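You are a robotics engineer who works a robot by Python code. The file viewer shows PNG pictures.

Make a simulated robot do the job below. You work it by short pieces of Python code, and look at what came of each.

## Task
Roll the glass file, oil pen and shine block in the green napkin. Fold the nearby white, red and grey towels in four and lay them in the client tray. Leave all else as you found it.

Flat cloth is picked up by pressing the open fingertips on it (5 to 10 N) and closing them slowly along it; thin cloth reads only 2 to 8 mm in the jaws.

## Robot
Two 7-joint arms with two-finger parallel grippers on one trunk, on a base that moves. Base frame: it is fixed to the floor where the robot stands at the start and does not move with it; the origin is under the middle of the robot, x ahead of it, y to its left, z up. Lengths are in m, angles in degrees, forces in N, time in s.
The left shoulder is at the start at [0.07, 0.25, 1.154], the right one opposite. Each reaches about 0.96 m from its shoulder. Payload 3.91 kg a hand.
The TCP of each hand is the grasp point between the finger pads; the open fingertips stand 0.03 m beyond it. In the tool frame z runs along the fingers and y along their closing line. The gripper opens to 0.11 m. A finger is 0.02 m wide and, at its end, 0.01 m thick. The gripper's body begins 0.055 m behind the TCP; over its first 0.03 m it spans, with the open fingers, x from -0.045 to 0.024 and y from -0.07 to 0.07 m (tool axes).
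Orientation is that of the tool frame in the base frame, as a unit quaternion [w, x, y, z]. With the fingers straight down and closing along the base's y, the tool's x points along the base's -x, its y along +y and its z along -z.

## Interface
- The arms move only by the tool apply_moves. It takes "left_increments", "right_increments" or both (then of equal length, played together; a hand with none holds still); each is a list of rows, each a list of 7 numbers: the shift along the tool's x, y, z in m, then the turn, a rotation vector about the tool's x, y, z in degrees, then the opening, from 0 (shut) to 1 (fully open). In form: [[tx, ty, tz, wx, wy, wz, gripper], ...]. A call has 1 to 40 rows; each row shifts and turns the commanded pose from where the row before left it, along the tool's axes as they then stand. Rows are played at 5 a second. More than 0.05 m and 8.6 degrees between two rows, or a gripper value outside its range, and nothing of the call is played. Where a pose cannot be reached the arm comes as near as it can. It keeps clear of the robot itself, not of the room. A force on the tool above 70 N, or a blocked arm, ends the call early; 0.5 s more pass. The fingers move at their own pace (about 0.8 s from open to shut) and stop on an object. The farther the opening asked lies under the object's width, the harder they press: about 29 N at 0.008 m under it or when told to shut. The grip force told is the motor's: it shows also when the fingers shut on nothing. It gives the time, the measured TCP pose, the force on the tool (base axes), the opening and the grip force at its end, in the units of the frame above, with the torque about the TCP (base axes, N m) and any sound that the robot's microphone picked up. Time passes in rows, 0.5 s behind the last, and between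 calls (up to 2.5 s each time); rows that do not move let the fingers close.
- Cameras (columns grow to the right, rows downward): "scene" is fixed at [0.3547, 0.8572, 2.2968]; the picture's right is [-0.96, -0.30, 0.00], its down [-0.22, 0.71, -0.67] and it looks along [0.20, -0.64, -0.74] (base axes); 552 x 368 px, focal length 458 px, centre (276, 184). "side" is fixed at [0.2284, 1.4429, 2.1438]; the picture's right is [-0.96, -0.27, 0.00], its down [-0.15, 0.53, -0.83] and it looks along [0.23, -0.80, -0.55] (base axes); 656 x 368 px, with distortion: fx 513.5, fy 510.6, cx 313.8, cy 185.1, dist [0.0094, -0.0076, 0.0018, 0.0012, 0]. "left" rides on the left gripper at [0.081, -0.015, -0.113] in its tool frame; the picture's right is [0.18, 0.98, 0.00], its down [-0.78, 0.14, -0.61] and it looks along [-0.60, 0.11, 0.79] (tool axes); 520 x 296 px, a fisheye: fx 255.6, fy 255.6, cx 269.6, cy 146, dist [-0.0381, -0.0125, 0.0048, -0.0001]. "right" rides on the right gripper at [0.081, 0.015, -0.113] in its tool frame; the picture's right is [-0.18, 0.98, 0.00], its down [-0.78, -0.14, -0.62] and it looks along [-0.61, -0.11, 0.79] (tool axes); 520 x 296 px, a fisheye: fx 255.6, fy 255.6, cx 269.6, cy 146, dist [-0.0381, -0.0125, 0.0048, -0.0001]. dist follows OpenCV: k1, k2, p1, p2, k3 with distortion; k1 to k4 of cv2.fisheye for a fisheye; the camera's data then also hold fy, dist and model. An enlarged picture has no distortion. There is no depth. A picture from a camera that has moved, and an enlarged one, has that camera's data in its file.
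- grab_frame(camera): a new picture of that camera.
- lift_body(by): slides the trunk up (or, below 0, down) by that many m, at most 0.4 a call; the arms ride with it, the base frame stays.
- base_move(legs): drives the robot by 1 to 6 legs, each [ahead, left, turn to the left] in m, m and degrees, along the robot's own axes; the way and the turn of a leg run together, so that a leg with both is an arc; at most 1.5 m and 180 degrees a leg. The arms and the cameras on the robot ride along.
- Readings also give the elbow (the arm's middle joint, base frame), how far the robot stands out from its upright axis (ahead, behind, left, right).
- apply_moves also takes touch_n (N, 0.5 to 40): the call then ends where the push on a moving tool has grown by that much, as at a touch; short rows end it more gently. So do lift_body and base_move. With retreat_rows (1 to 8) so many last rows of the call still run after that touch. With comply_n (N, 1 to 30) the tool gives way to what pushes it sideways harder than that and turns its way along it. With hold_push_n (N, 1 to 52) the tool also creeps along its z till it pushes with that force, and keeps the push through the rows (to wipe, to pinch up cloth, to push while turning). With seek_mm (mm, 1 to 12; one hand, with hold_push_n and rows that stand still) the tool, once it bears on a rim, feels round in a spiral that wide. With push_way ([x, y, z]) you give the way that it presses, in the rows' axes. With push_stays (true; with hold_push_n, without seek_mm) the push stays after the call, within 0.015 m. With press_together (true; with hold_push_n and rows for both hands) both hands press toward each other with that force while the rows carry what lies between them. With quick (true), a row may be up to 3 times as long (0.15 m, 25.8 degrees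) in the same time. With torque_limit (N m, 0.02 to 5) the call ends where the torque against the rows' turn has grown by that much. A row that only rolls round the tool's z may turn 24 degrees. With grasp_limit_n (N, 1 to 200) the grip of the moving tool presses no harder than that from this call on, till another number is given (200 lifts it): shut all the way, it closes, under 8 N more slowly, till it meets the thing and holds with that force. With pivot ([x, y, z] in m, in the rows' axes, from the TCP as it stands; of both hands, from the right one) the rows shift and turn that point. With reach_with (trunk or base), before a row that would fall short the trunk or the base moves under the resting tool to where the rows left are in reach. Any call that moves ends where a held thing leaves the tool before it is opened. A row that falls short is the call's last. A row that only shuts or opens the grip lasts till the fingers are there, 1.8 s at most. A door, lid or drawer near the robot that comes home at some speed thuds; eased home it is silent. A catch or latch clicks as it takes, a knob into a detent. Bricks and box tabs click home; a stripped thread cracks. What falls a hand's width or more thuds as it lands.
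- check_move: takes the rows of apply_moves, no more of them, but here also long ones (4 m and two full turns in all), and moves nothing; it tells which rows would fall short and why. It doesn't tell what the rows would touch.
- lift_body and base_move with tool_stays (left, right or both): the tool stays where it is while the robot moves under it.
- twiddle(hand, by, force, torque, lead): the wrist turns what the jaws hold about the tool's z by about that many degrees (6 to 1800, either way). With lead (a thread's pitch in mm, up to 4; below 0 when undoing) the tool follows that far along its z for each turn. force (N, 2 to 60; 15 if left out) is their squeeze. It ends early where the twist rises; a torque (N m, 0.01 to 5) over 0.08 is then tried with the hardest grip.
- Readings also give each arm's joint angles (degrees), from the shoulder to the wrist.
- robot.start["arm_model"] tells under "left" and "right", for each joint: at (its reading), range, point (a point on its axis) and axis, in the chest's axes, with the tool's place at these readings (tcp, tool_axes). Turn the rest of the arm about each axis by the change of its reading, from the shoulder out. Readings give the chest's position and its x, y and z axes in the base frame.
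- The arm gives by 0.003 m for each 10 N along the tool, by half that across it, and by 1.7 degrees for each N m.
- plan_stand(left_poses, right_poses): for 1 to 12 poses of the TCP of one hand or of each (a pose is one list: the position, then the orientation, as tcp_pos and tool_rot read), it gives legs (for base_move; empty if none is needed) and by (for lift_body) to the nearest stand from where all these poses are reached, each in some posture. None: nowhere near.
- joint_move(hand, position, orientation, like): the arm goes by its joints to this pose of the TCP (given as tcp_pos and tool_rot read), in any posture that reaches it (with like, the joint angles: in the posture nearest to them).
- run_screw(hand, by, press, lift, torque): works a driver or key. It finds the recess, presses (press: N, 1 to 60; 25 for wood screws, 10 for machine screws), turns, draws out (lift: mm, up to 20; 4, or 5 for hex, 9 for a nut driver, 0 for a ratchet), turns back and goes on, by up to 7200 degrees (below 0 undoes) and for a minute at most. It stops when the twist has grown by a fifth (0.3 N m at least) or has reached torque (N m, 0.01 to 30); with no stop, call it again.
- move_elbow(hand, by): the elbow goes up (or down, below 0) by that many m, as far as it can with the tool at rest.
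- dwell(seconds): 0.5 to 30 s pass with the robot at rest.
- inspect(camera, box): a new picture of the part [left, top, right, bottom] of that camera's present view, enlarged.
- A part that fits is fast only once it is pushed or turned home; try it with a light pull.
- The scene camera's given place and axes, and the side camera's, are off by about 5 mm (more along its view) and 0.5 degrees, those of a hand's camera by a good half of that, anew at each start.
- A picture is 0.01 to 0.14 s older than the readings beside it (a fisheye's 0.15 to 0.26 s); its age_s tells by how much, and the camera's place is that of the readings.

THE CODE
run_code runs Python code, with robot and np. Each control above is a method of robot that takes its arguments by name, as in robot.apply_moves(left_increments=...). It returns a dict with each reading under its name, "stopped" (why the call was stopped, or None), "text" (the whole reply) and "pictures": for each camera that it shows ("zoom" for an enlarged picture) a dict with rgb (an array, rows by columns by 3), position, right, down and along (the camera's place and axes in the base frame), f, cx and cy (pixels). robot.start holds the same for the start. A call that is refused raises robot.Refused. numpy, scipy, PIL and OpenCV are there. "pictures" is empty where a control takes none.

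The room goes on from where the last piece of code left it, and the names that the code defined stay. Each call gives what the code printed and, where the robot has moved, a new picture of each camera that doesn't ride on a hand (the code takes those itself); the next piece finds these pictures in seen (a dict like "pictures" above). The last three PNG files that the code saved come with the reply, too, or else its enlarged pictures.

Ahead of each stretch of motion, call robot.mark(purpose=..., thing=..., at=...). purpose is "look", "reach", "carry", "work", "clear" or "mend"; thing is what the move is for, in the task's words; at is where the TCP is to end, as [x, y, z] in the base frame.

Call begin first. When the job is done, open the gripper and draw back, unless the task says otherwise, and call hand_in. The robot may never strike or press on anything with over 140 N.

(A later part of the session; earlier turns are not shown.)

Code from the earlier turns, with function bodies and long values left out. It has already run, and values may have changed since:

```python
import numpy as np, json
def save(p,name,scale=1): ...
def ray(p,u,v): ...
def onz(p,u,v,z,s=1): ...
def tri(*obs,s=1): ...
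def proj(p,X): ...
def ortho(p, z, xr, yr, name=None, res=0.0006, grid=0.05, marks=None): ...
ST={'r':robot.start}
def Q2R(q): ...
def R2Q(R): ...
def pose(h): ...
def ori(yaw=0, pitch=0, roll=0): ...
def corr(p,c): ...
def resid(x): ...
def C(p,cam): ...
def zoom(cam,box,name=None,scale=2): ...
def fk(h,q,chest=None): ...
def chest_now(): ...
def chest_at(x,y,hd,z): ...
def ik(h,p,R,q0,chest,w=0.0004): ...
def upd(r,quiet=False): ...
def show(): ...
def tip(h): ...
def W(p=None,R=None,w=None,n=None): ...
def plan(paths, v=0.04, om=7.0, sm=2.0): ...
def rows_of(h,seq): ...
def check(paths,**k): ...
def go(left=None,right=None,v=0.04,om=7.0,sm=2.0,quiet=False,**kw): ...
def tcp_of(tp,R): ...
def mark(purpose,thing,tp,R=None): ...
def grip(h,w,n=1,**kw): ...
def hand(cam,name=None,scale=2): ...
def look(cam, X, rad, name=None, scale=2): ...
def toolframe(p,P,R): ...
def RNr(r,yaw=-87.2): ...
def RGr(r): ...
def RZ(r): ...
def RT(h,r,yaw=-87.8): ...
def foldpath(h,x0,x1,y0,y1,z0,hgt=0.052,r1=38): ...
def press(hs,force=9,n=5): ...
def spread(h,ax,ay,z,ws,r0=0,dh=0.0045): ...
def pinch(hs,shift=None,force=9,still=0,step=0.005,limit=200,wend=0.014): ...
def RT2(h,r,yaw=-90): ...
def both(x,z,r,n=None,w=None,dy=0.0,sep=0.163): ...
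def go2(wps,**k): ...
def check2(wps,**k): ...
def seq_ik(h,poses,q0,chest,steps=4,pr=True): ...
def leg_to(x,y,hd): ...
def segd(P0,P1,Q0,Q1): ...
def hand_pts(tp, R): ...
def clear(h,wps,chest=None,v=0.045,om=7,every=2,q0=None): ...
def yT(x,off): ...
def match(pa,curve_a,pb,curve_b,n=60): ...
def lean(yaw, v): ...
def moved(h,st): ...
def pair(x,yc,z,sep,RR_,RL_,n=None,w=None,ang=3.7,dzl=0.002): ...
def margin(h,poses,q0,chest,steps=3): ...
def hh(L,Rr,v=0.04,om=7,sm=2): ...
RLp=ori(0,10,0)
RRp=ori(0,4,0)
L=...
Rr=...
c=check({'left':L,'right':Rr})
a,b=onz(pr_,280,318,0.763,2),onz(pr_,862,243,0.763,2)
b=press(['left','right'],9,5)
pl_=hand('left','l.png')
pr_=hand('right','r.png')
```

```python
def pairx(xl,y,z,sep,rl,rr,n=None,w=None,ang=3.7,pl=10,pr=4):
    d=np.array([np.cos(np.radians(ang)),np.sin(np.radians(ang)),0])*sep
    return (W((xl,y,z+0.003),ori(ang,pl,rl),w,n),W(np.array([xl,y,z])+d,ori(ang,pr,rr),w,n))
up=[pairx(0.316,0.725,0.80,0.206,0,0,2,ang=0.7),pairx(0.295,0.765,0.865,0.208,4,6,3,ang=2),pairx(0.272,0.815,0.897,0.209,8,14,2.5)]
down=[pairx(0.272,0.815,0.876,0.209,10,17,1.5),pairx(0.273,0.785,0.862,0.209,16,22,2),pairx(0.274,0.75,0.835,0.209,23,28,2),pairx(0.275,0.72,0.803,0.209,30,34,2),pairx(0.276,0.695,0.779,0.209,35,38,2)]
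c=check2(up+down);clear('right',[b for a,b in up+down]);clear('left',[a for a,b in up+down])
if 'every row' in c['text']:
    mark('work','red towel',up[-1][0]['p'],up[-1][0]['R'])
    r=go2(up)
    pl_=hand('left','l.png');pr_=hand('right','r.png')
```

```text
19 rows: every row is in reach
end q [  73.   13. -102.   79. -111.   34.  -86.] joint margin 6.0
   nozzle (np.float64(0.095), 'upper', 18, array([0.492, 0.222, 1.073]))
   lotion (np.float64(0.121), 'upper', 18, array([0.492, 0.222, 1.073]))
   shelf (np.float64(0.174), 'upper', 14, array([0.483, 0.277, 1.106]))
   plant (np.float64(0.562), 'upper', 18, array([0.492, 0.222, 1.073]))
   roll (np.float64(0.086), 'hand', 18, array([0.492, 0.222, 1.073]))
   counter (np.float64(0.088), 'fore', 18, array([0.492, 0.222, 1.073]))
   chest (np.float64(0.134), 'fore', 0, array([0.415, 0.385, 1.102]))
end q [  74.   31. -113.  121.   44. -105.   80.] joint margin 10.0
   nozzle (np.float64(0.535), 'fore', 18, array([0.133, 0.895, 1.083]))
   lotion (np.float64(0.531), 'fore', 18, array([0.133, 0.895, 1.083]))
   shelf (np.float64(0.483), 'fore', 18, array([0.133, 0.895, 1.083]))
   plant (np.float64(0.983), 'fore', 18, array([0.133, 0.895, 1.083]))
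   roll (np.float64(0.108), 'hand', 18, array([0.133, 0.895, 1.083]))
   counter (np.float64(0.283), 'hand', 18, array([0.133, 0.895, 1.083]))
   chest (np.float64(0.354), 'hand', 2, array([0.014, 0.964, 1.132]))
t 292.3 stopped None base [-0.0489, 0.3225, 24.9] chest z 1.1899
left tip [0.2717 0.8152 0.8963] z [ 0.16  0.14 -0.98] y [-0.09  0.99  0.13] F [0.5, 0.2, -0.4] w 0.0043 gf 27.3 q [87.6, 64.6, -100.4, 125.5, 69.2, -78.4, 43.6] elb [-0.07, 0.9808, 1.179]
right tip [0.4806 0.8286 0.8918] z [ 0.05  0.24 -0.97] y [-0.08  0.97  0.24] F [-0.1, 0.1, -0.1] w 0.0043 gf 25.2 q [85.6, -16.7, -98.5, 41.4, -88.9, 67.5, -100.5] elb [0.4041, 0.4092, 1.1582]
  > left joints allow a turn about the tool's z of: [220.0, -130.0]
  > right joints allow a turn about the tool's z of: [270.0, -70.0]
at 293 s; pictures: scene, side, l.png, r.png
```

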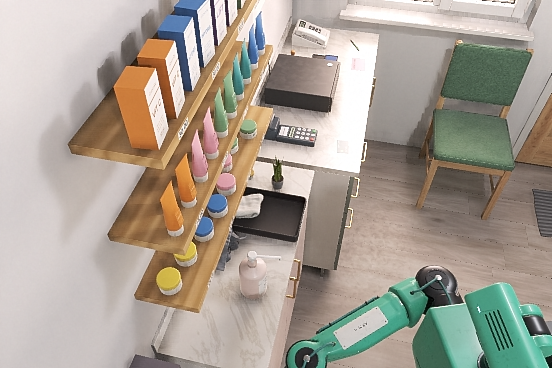

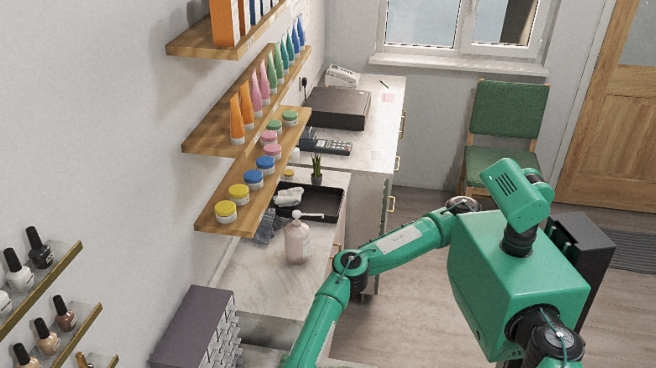

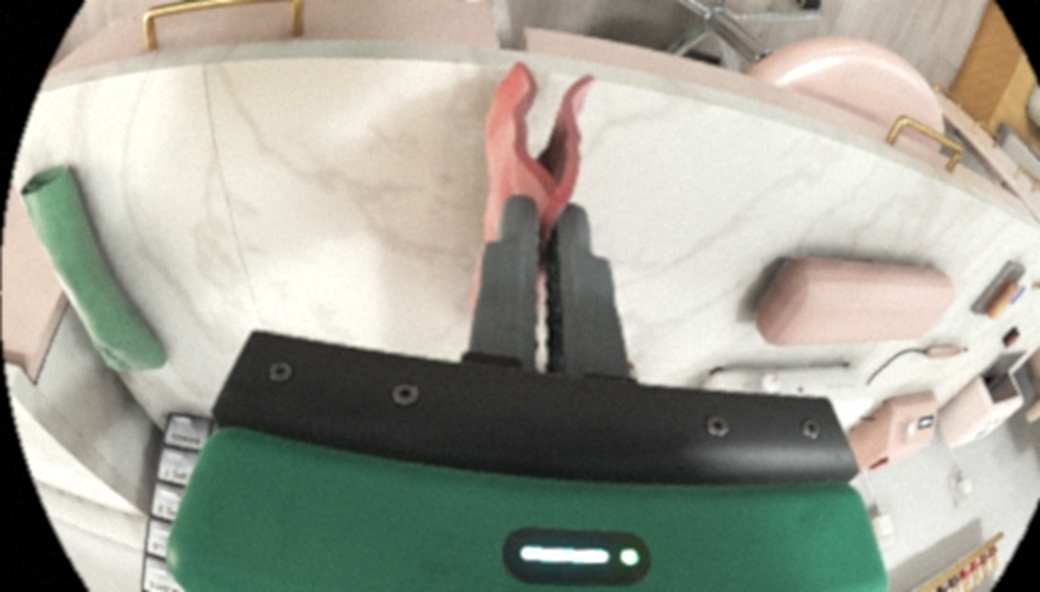

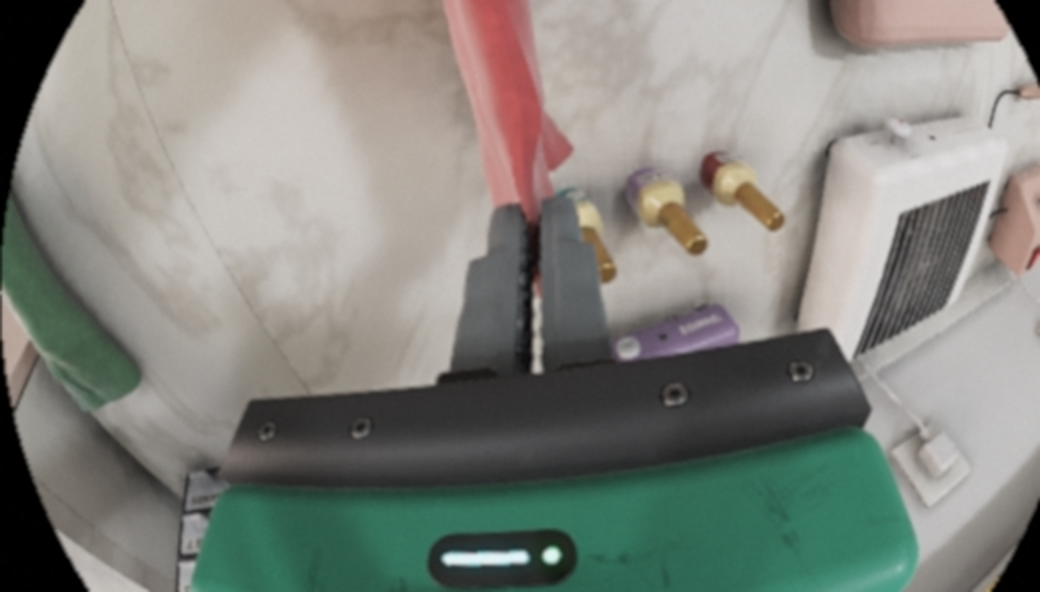

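```python
mark('work','red towel',down[-1][0]['p'],down[-1][0]['R'])
r=go2(down,sm=1.5)
pl_=hand('left','l.png');pr_=hand('right','r.png')
zl=look('left',(0.28,0.76,0.765),0.08,'z1.png')
```

```text
t 296.9 stopped None base [-0.049, 0.3225, 24.9] chest z 1.1899
left tip [0.2772 0.6953 0.7816] z [ 0.11  0.58 -0.8 ] y [-0.15  0.81  0.57] F [0.5, 0.1, 0.4] w 0.0042 gf 26.2 q [74.0, 30.5, -113.3, 121.4, 44.3, -104.8, 81.1] elb [0.135, 0.8941, 1.0849]
right tip [0.4844 0.7069 0.7788] z [ 0.01  0.62 -0.79] y [-0.09  0.78  0.61] F [-0.1, 0.2, 0.0] w 0.0042 gf 25.2 q [74.2, 13.6, -103.3, 80.4, -111.5, 33.4, -83.7] elb [0.4941, 0.22, 1.0791]
  > left joints allow a turn about the tool's z of: [270.0, -100.0]
  > right joints allow a turn about the tool's z of: [300.0, -180.0]
at 297 s; pictures: scene, side, l.png, r.png, z1.png
```

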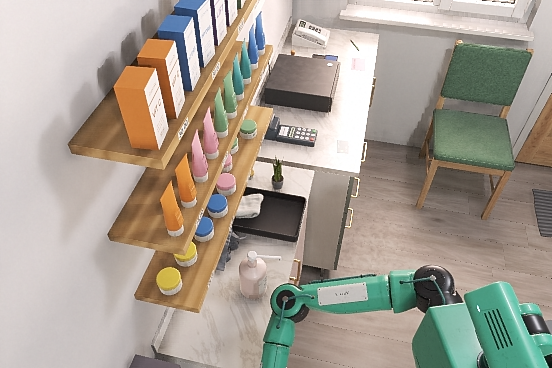

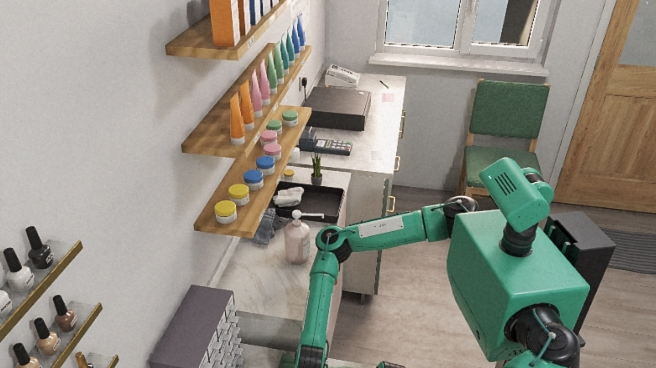

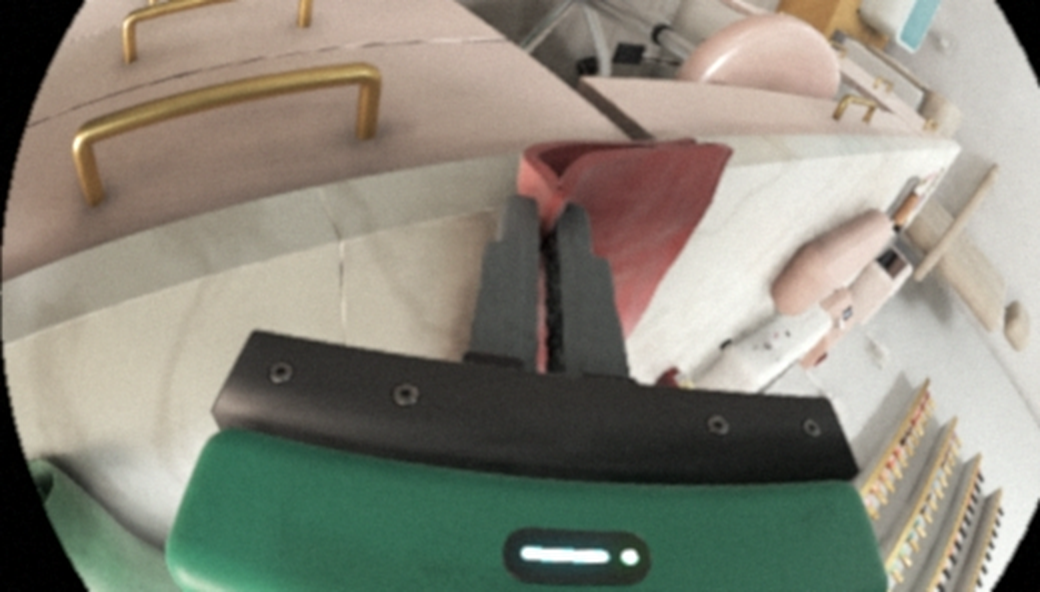

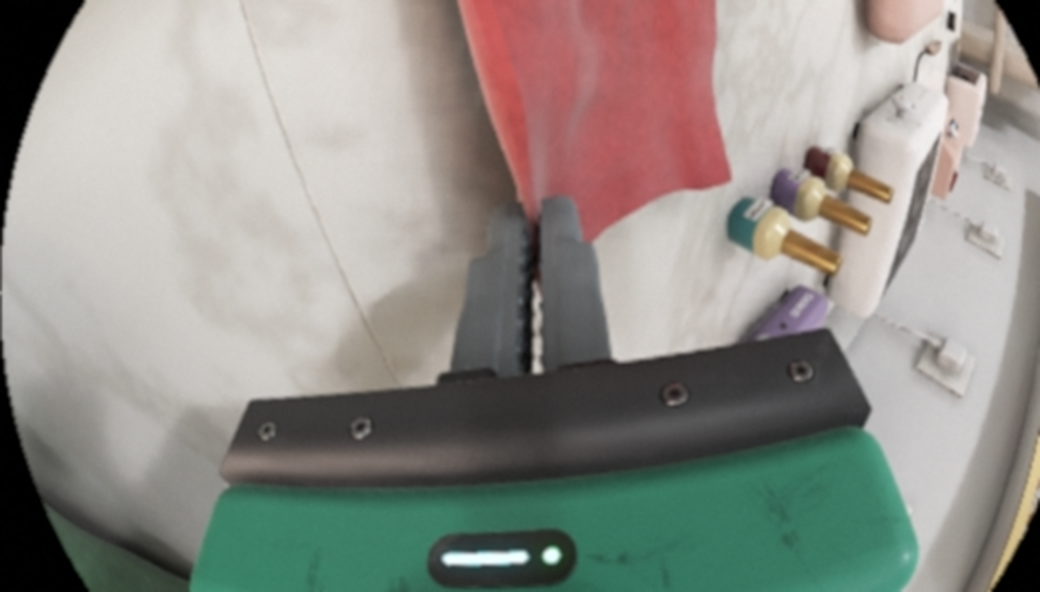

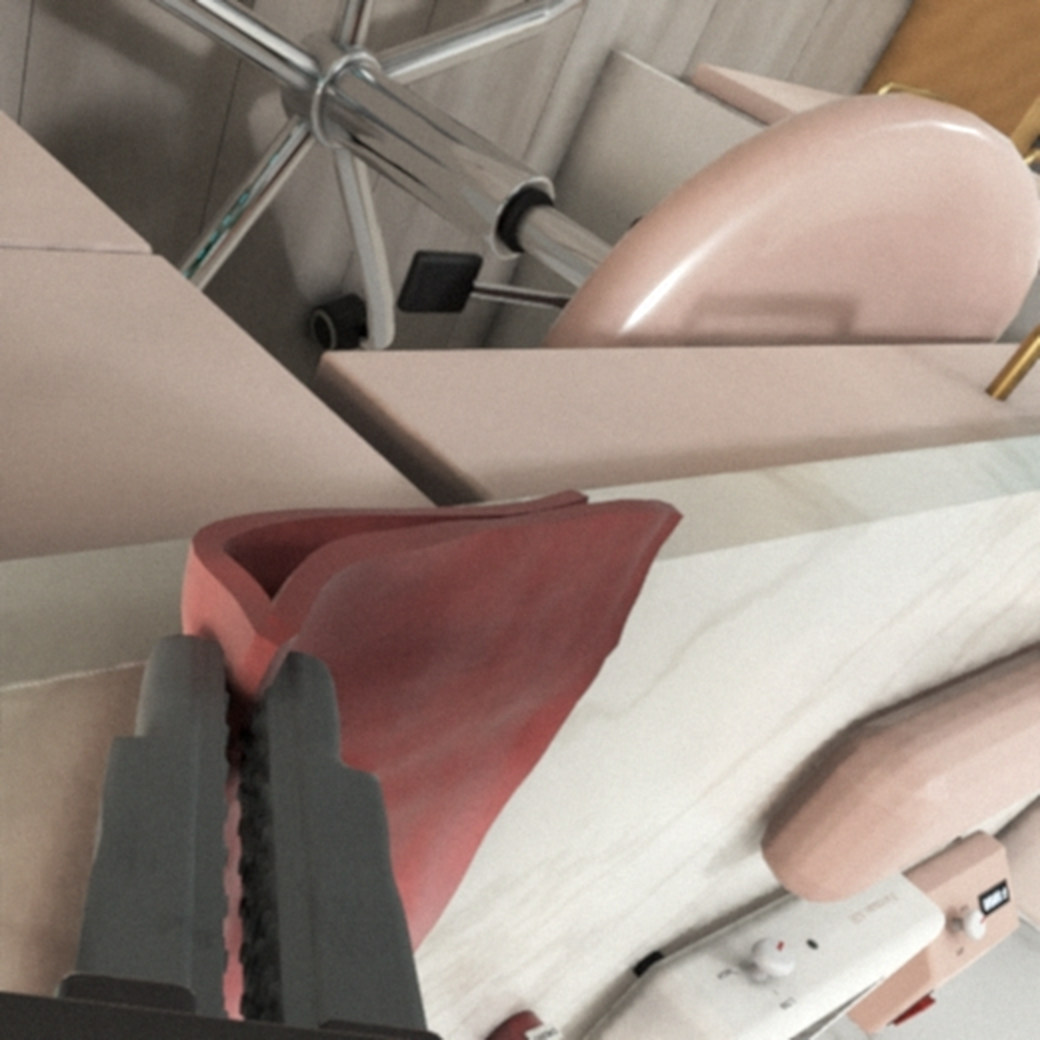

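```python
tl,tr=tip('left'),tip('right')
L=[W(tl+[0,0,0.001],None,0.02,2.5),W(tl+[-0.002,-0.028,0.014],None,0.022,2),W((0.262,0.70,0.835),ori(-15,10,28),0.03,3),W((0.235,0.76,0.825),ori(-55,8,45),0.04,5),W((0.21,0.748,0.778),ori(-86,0,68),0.04,6),W(n=4)]
Rr=[W(tr+[0,0,0.001],None,0.02,2.5),W(tr+[0,-0.028,0.014],None,0.022,2),W((0.475,0.64,0.88),ori(-10,0,28),0.03,3),W((0.45,0.48,1.0),ori(-45,-12,18),0.04,5),W((0.42,0.24,1.04),ori(-75,-30,8),0.04,6),W((0.41,0.10,1.04),ori(-85,-42,4),0.04,4)]
hh(L,Rr);clear('right',Rr,every=1);clear('left',L,every=1);c=check({'left':L,'right':Rr},v=0.045,om=7.5)
```

```text
hand-hand clearance (np.float64(0.053), 0)
end q [ 98. 119. -92. 135. -57.  69. -58.] joint margin 3.0
   nozzle (np.float64(0.043), 'upper', 10, array([0.523, 0.116, 1.178]))
   lotion (np.float64(0.103), 'upper', 5, array([0.507, 0.19 , 1.096]))
   shelf (np.float64(0.13), 'upper', 9, array([0.522, 0.143, 1.167]))
   plant (np.float64(0.335), 'upper', 17, array([ 0.407, -0.153,  1.203]))
   roll (np.float64(0.077), 'hand', 4, array([0.502, 0.201, 1.083]))
   counter (np.float64(0.085), 'fore', 3, array([0.498, 0.214, 1.08 ]))
   chest (np.float64(0.169), 'fore', 4, array([0.502, 0.201, 1.083]))
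end q [  73.   65. -147.  128.  -59.  -64.   38.] joint margin 0.0
   nozzle (np.float64(0.517), 'fore', 5, array([0.145, 0.89 , 1.089]))
   lotion (np.float64(0.518), 'fore', 4, array([0.147, 0.886, 1.082]))
   shelf (np.float64(0.473), 'fore', 4, array([0.147, 0.886, 1.082]))
   plant (np.float64(0.967), 'fore', 4, array([0.147, 0.886, 1.082]))
   roll (np.float64(0.1), 'hand', 4, array([0.147, 0.886, 1.082]))
   counter (np.float64(0.272), 'hand', 4, array([0.147, 0.886, 1.082]))
   chest (np.float64(0.397), 'fore', 3, array([0.14 , 0.891, 1.083]))
25 rows: every row is in reach
at 297 s; pictures: scene, side
```

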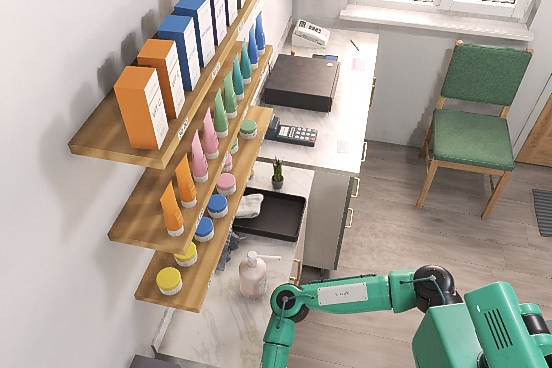

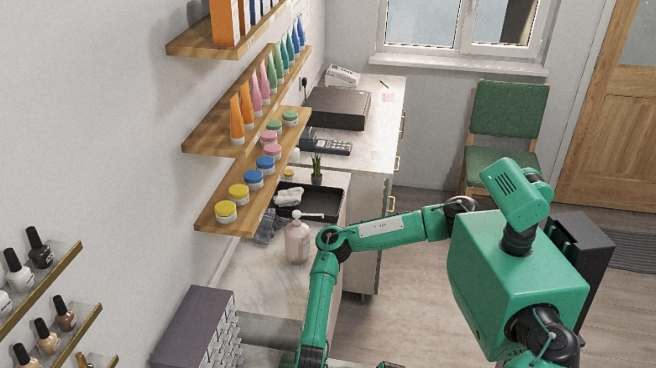

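```python
Rr=[W(tr+[0,0,0.001],None,0.02,2.5),W(tr+[0,-0.028,0.014],None,0.022,2),W((0.475,0.665,0.90),ori(-8,0,22),0.03,3),W((0.45,0.53,1.06),ori(-45,-6,10),0.04,5),W((0.43,0.27,1.09),ori(-75,-22,6),0.04,6),W((0.43,0.10,1.05),ori(-85,-38,6),0.04,4)]
hh(L,Rr,0.045,7.5,1.5);clear('right',Rr,every=1);c=check({'left':L,'right':Rr},v=0.045,om=7.5)
if 'every row' in c['text']:
    mark('clear','red towel',L[1]['p'],pose('left')[1])
    r=go(left=L[:2],right=Rr[:2],sm=1.0,quiet=True)
    mark('reach','red towel',L[4]['p'],L[4]['R'])
    r=go(left=L[2:],right=Rr[2:],v=0.045,om=7.5,sm=2)
    pl_=hand('left','l.png');zl=look('left',(0.28,0.745,0.765),0.08,'z1.png')
```

```text
hand-hand clearance (np.float64(0.053), 0)
end q [107. 116. -95. 134. -63.  74. -51.] joint margin 6.0
   nozzle (np.float64(0.067), 'upper', 5, array([0.506, 0.198, 1.098]))
   lotion (np.float64(0.107), 'upper', 5, array([0.506, 0.198, 1.098]))
   shelf (np.float64(0.131), 'upper', 10, array([0.518, 0.185, 1.214]))
   plant (np.float64(0.35), 'upper', 19, array([ 0.415, -0.141,  1.235]))
   roll (np.float64(0.077), 'hand', 4, array([0.501, 0.203, 1.083]))
   counter (np.float64(0.089), 'fore', 3, array([0.497, 0.215, 1.08 ]))
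   chest (np.float64(0.168), 'hand', 8, array([0.513, 0.214, 1.175]))
25 rows: every row is in reach
t 309.4 stopped None base [-0.049, 0.3225, 24.9] chest z 1.1899
left tip [0.21   0.7478 0.778 ] z [ 0.93  0.06 -0.37] y [0.37 0.03 0.93] F [0.5, 0.0, 0.0] w 0.0387 gf 0.2 q [53.2, 72.4, -122.2, 127.5, -61.1, -54.0, 32.0] elb [-0.1571, 0.965, 1.1]
right tip [0.4298 0.1    1.0483] z [ 0.05  0.62 -0.78] y [1.   0.02 0.09] F [0.0, 0.1, 0.0] w 0.04 gf 0.0 q [104.5, 116.2, -93.7, 133.8, -62.2, 72.3, -51.5] elb [0.138, -0.27, 1.149]
  > left joints allow a turn about the tool's z of: [210.0, -140.0]
  > right joints allow a turn about the tool's z of: [300.0, -120.0]
at 309 s; pictures: scene, side, l.png, z1.png
```

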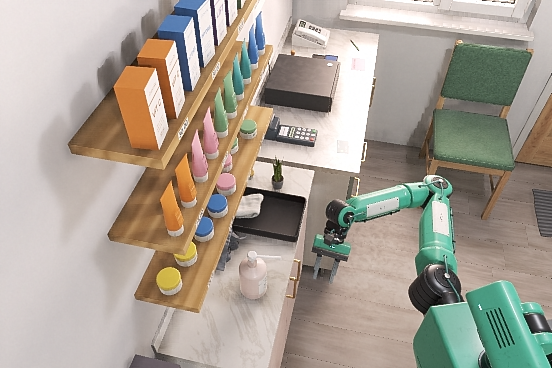

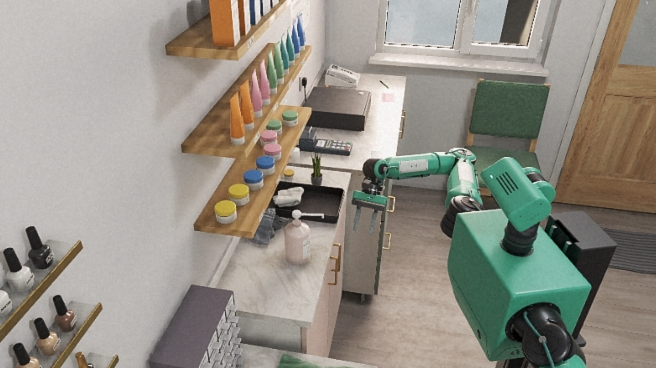

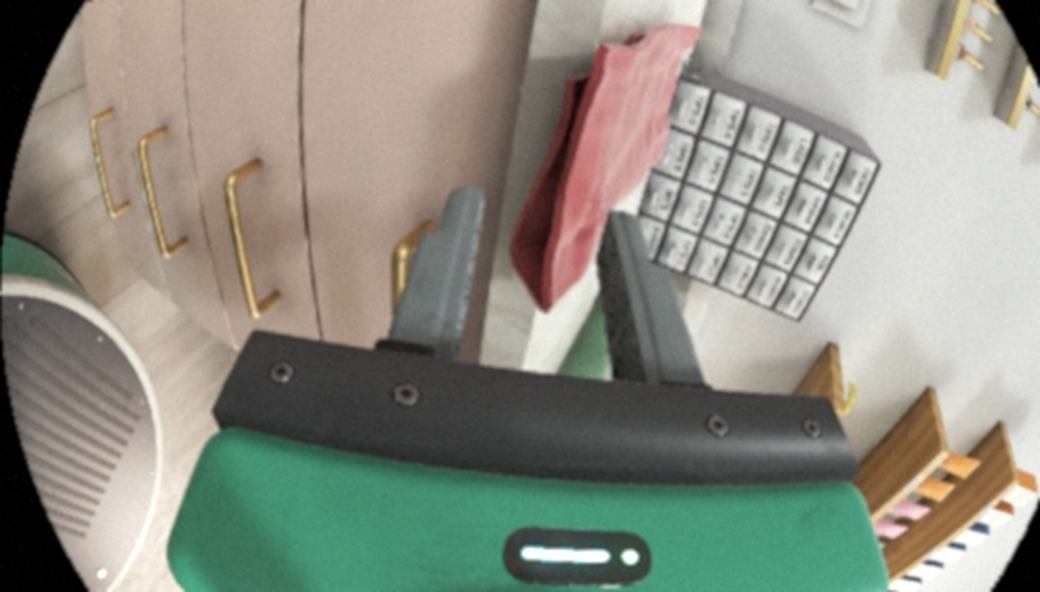

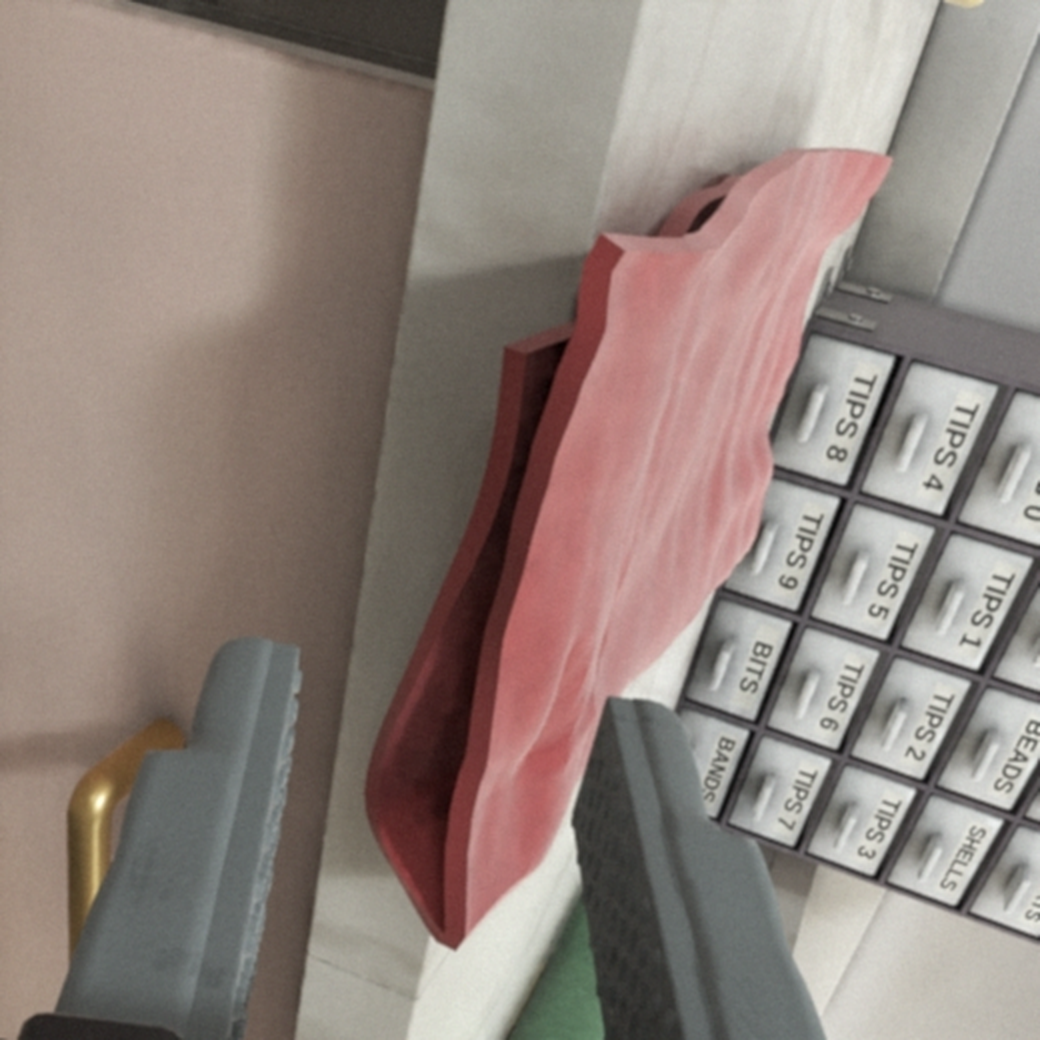

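```python
def onx(p,u,v,x,s=2):
    o,d=ray(p,(u+0.5)/s-0.5,(v+0.5)/s-0.5);return o+d*(x-o[0])/d[0]
print('cam',zl['position'])
for u,v in ((640,5),(600,210),(420,980)): print('edge top',onz(zl,u,v,0.7645,2))
for x in (0.252,0.262):
    print(x)
    for nm,u,v in (('top corner',613,242),('bot corner',513,350),('top mid',520,550),('bot mid',470,550),('top 3/4',475,720),('bot bulge',368,790),('fold',452,945)): print('  ',nm,onx(zl,u,v,x))
print('far corner',onz(zl,890,158,0.772,2))
```

```text
cam [0.0672 0.8194 0.8167]
edge top [0.2792 0.8304 0.7645]
edge top [0.2861 0.8041 0.7645]
edge top [0.3002 0.6353 0.7645]
0.252
   top corner [0.252  0.8033 0.7755]
   bot corner [0.252  0.7867 0.7652]
   top mid [0.252  0.7594 0.7735]
   bot mid [0.252  0.7568 0.7657]
   top 3/4 [0.252  0.7295 0.7732]
   bot bulge [0.252  0.7091 0.7572]
   fold [0.252  0.684  0.7796]
0.262
   top corner [0.262  0.8024 0.7732]
   bot corner [0.262  0.7849 0.7624]
   top mid [0.262  0.7561 0.7712]
   bot mid [0.262  0.7535 0.7629]
   top 3/4 [0.262  0.7246 0.7708]
   bot bulge [0.262  0.7031 0.7539]
   fold [0.262  0.6767 0.7776]
far corner [0.8813 0.8225 0.772 ]
at 309 s; pictures: none, as the robot has not moved
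```

```python
Rg=ori(-86,0,70);tg=np.array([0.280,0.742,0.7635])
mark('reach','red towel',tg,Rg)
r=go(left=[W(tg+Rg.apply([0,0,-0.04]),Rg,0.04,2),W(tg,n=2.5)],sm=1.5,quiet=True)
zl=look('left',(0.275,0.742,0.765),0.06,'z1.png')
r=grip('left',0)
zl2=look('left',(0.275,0.742,0.765),0.06,'z2.png')
T4=(-0.08,-0.15,-10.0);ch4=chest_at(*T4,1.19)
LP=[('g',tg,Rg),('a',(0.30,0.74,0.85),ori(-84,0,58)),('b',(0.37,0.72,0.96),ori(-76,0,46)),('c',(0.42,0.66,1.08),ori(-64,0,42)),('d',(0.41,0.60,1.16),ori(-53,0,45))]
qq=seq_ik('left',LP,ST['r']['left_joint angles'],chest_now())
seq_ik('left',[('pre',(0.45,-0.19,1.16),ori(-88,0,45)),('touch',(0.60,-0.254,1.12),ori(-86,0,35)),('far',(0.715,-0.246,1.0),ori(-86,0,30)),('end',(0.605,-0.254,0.91),ori(-86,0,25)),('grey',(0.78,-0.085,0.90),ori(-86,0,45))],qq[-1],ch4)
```

```text
t 311.7 stopped None base [-0.0489, 0.3225, 24.9] chest z 1.19
left tip [0.2823 0.7417 0.7679] z [ 0.94  0.07 -0.33] y [0.33 0.02 0.94] F [2.2, 0.1, 10.9] w 0.0053 gf 29.0 q [55.2, 62.9, -118.6, 121.3, -54.2, -55.5, 30.5] elb [-0.0971, 0.9632, 1.0689]
right tip [0.4299 0.0995 1.0482] z [ 0.06  0.62 -0.78] y [1.   0.02 0.09] F [0.0, 0.2, 0.0] w 0.04 gf 0.0 q [104.5, 116.2, -93.7, 133.8, -62.2, 72.3, -51.5] elb [0.138, -0.2698, 1.149]
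  > left joints allow a turn about the tool's z of: [210.0, -150.0]
  g          [  55   63 -119  121  -54  -54   31] 0.0 0.0 [-0.097  0.96   1.071]
  a          [  74   67 -120  134  -16  -52    8] 0.0 0.0 [-0.097  0.975  1.134]
  b          [  96   54 -112  135   32  -66   -3] 0.0 0.0 [0.001 0.967 1.21 ]
  c          [ 108   36 -100  126   60  -84    4] 0.0 0.0 [0.103 0.914 1.29 ]
  d          [116  24 -94 123  71 -98  18] 0.0 0.0 [0.153 0.851 1.352]
  pre        [116  23 -94 123  71 -98  19] 0.0 0.0 [0.388 0.161 1.355]
  touch      [108  15 -97  90  72 -87  -1] 0.0 0.0 [0.413 0.103 1.309]
  far        [  96   11 -101   67   70  -74  -16] 0.0 0.0 [0.43  0.071 1.228]
  end        [  91   14 -104   85   67  -75    1] 0.0 0.0 [0.432 0.091 1.194]
  grey       [  89   27 -111   75   47  -56   -5] 0.0 0.0 [0.419 0.185 1.182]
at 312 s; pictures: scene, side, z1.png, z2.png
```

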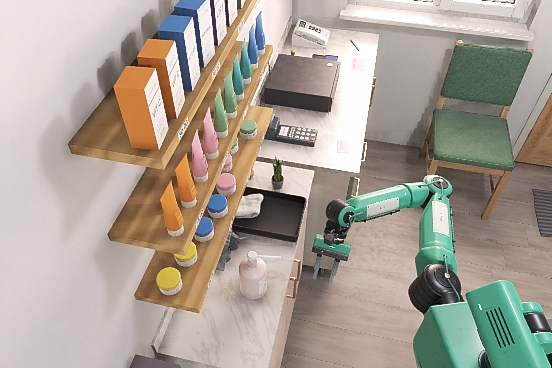

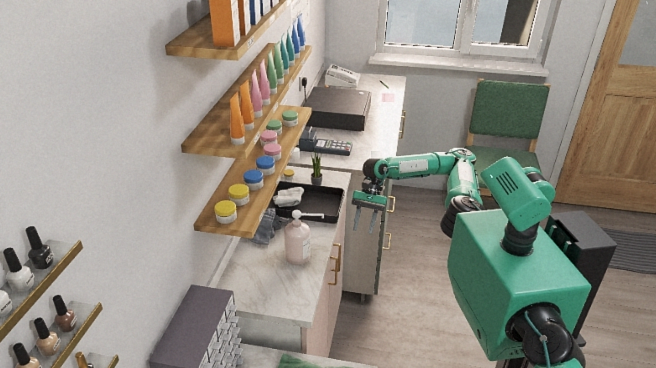

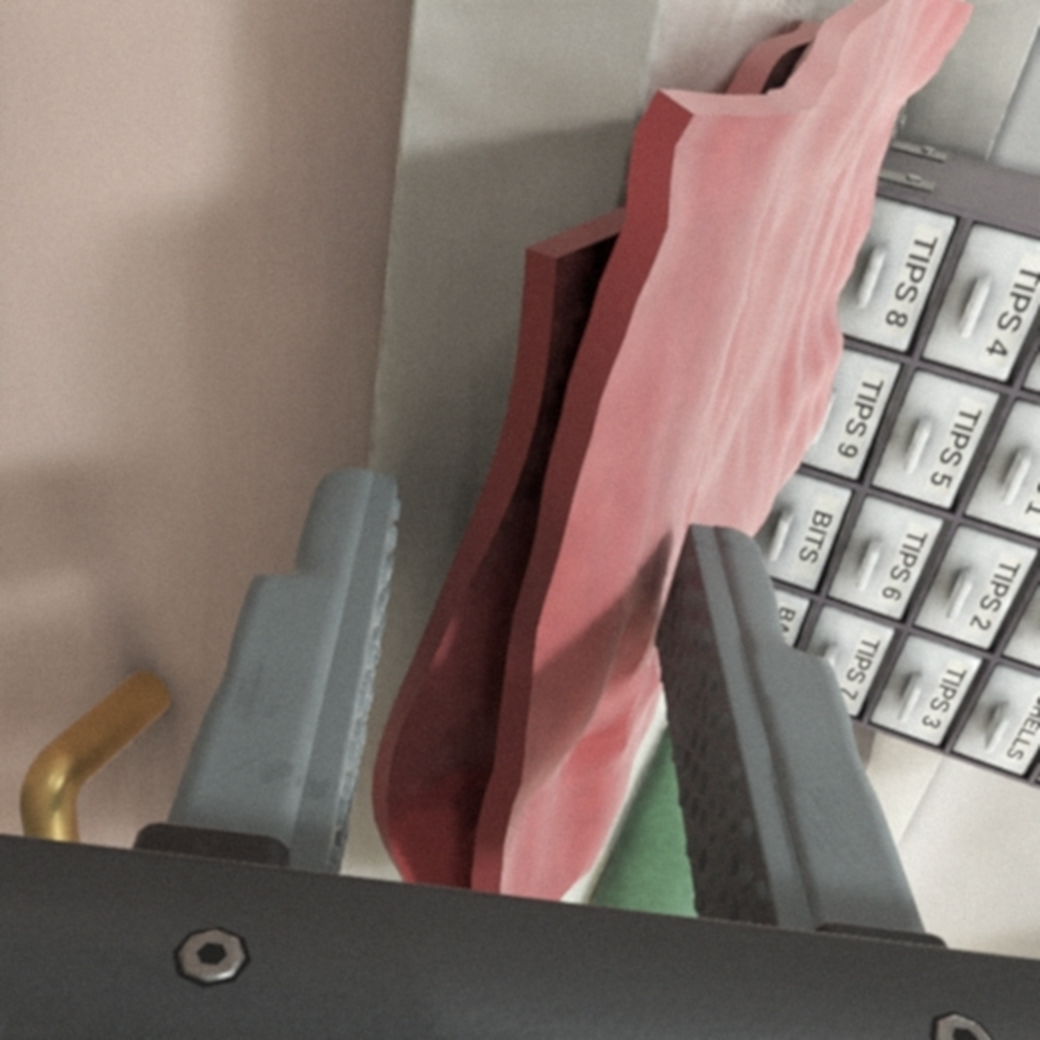

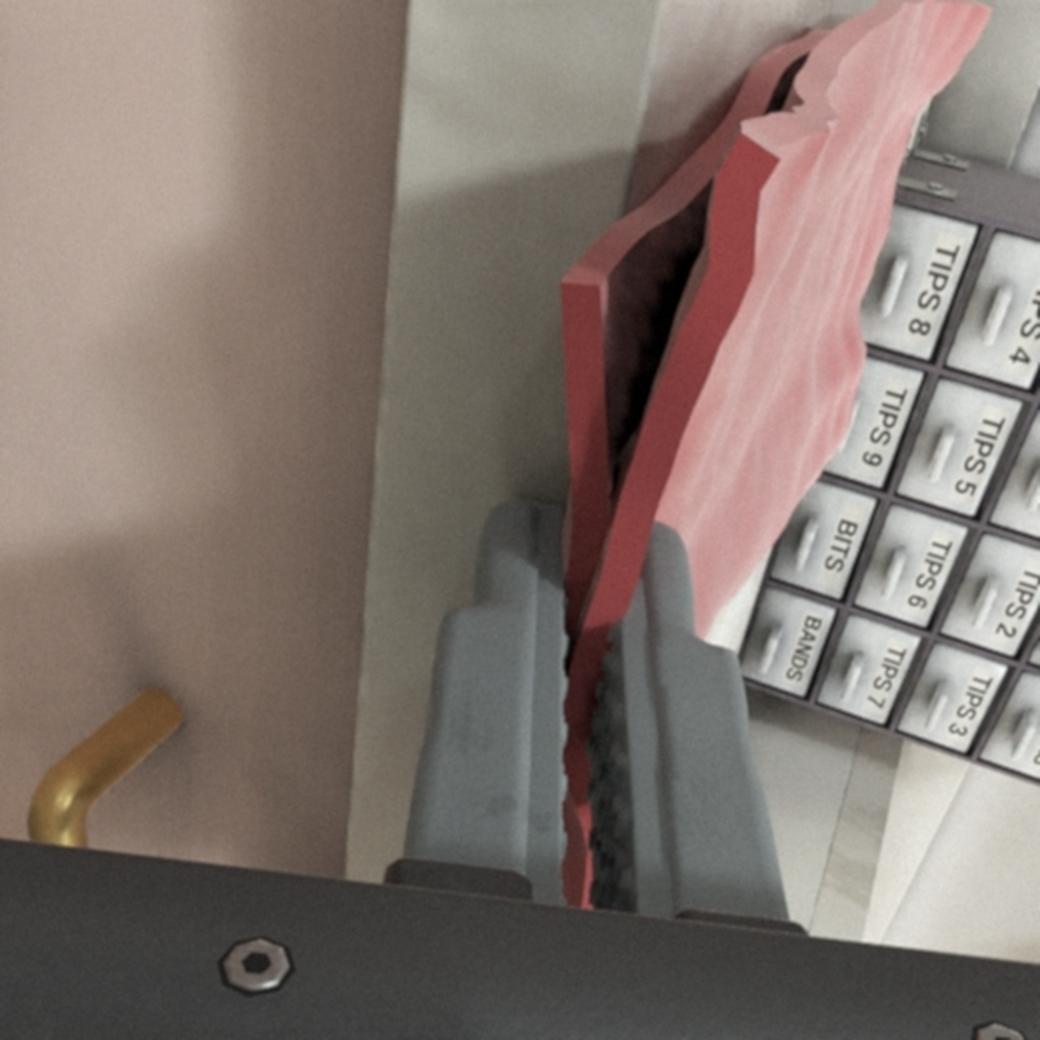

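```python
L=[W((0.284,0.742,0.79),ori(-86,0,67),n=1.5),W((0.305,0.74,0.86),ori(-84,0,58)),W((0.37,0.72,0.97),ori(-76,0,48)),W((0.42,0.66,1.09),ori(-65,0,44)),W((0.41,0.60,1.18),ori(-56,0,48))]
c=check({'left':L},v=0.035)
if 'every row' in c['text']:
    mark('carry','red towel',L[-1]['p'],L[-1]['R'])
    r=go(left=L,v=0.035)
ps=C(robot.grab_frame(camera='scene')['pictures']['scene'],'scene')
print('chair legs',onz(ps,419,207,0),onz(ps,485,218,0),'desk foot',onz(ps,322,275,0),onz(ps,336,270,0.1),'desk top',onz(ps,360,175,0.9),onz(ps,378,32,0.9))
zr=look('right',(0.41,0.60,1.05),0.16,'z1.png') if False else None
zd=look('side',(0.41,0.58,1.1),0.12,'z2.png');pl_=hand('left','l.png')
```

```text
17 rows: every row is in reach
t 316.3 stopped None base [-0.049, 0.3225, 24.9] chest z 1.1896
left tip [0.4135 0.6008 1.173 ] z [ 0.61  0.41 -0.68] y [0.57 0.37 0.73] F [0.6, 0.1, -0.7] w 0.0049 gf 29.2 q [115.0, 24.6, -91.2, 124.0, 68.7, -99.1, 14.6] elb [0.1511, 0.8581, 1.347]
right tip [0.4302 0.0995 1.0482] z [ 0.05  0.62 -0.78] y [1.   0.02 0.09] F [0.0, -0.1, 0.0] w 0.04 gf 0.0 q [104.6, 116.3, -93.5, 133.9, -62.1, 72.4, -51.4] elb [0.1371, -0.2701, 1.149]
  > left joints allow a turn about the tool's z of: [190.0, -160.0]
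chair legs [ 0.0134 -1.2523  0.    ] [-0.3989 -1.2835  0.    ] desk foot [ 0.5036 -0.5677  0.    ] [ 0.4298 -0.5598  0.1   ] desk top [ 0.4016 -0.5317  0.9   ] [ 0.5034 -1.7427  0.9   ]
at 318 s; pictures: scene, side, z2.png, l.png
```

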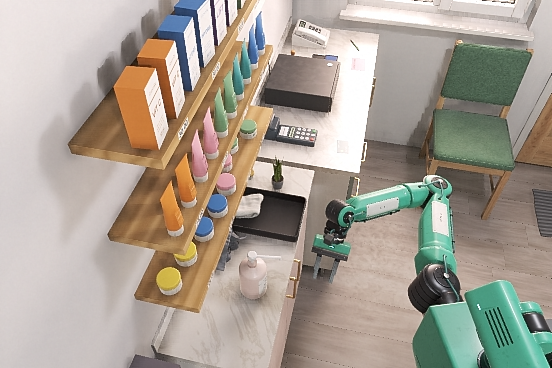

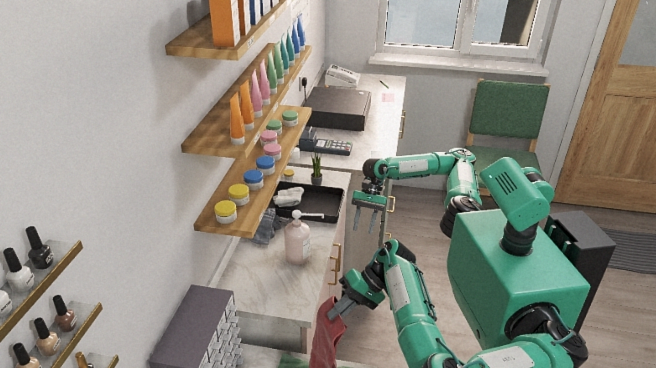

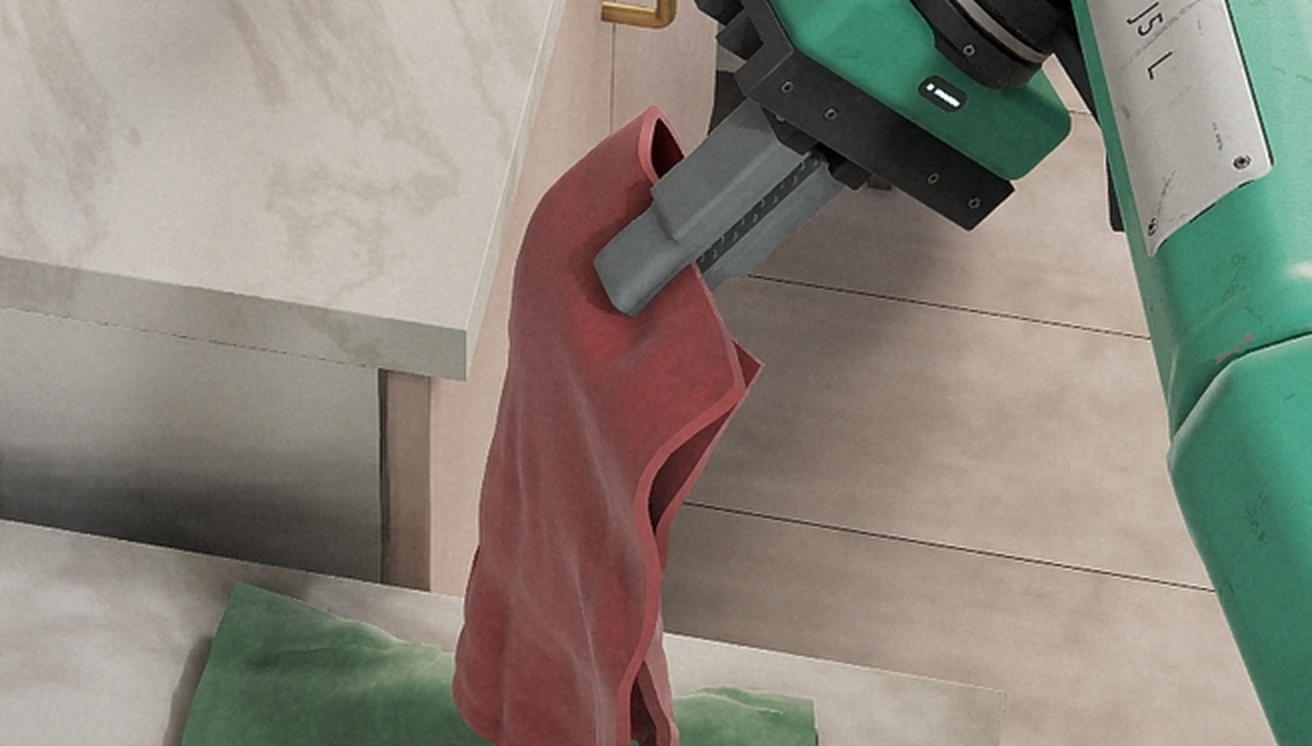

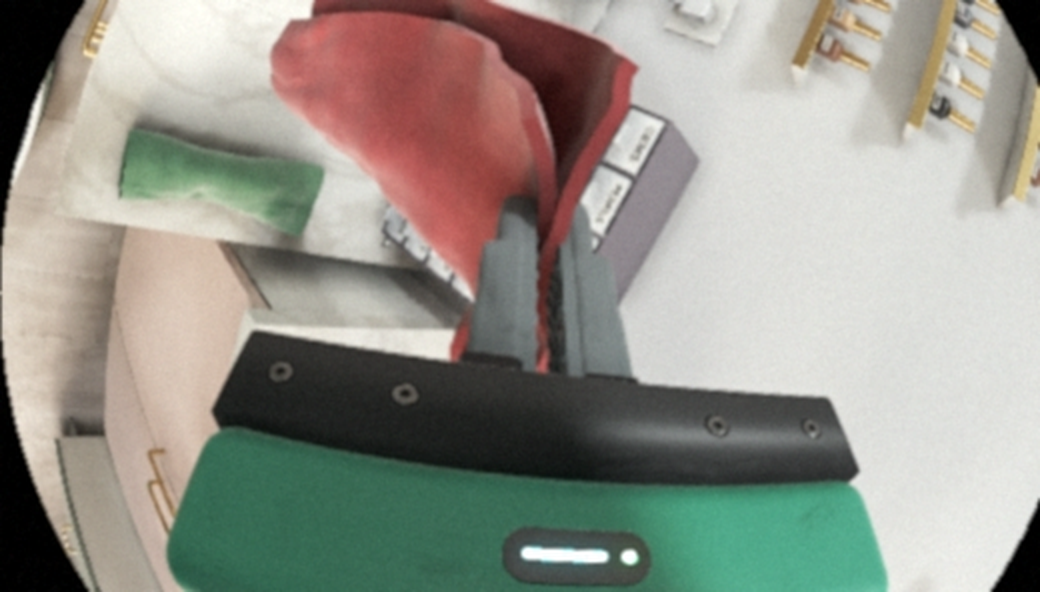

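```python
T4=(-0.05,-0.28,-5.0);lg=leg_to(*T4);print(lg)
mark('carry','red towel',(0.49,-0.27,1.173),ori(-86,0,48))
r=robot.base_move(legs=[lg]);upd(r)
X=tip('left')+[0.02,0,-0.12]
zs=look('scene',X,0.15,'z1.png');zd=look('side',X,0.15,'z2.png');pl_=hand('left','l.png')
```

```text
[-0.10629216498784036, -0.6000506670427144, -29.9]
t 322.1 stopped None base [-0.0468, -0.2755, -4.6] chest z 1.1896
left tip [ 0.4905 -0.2676  1.1734] z [ 0.73  0.06 -0.68] y [0.68 0.04 0.73] F [0.4, -0.4, -0.2] w 0.0049 gf 28.6 q [115.0, 24.5, -91.1, 124.1, 68.7, -99.3, 15.0] elb [0.3909, 0.087, 1.3471]
right tip [ 0.2572 -0.7112  1.0478] z [ 0.35  0.51 -0.78] y [ 0.88 -0.47  0.08] F [0.1, -0.3, -0.1] w 0.04 gf 0.1 q [104.6, 116.3, -93.5, 133.9, -62.1, 72.4, -51.4] elb [-0.181, -0.886, 1.149]
at 324 s; pictures: scene, side, z1.png, z2.png, l.png
```

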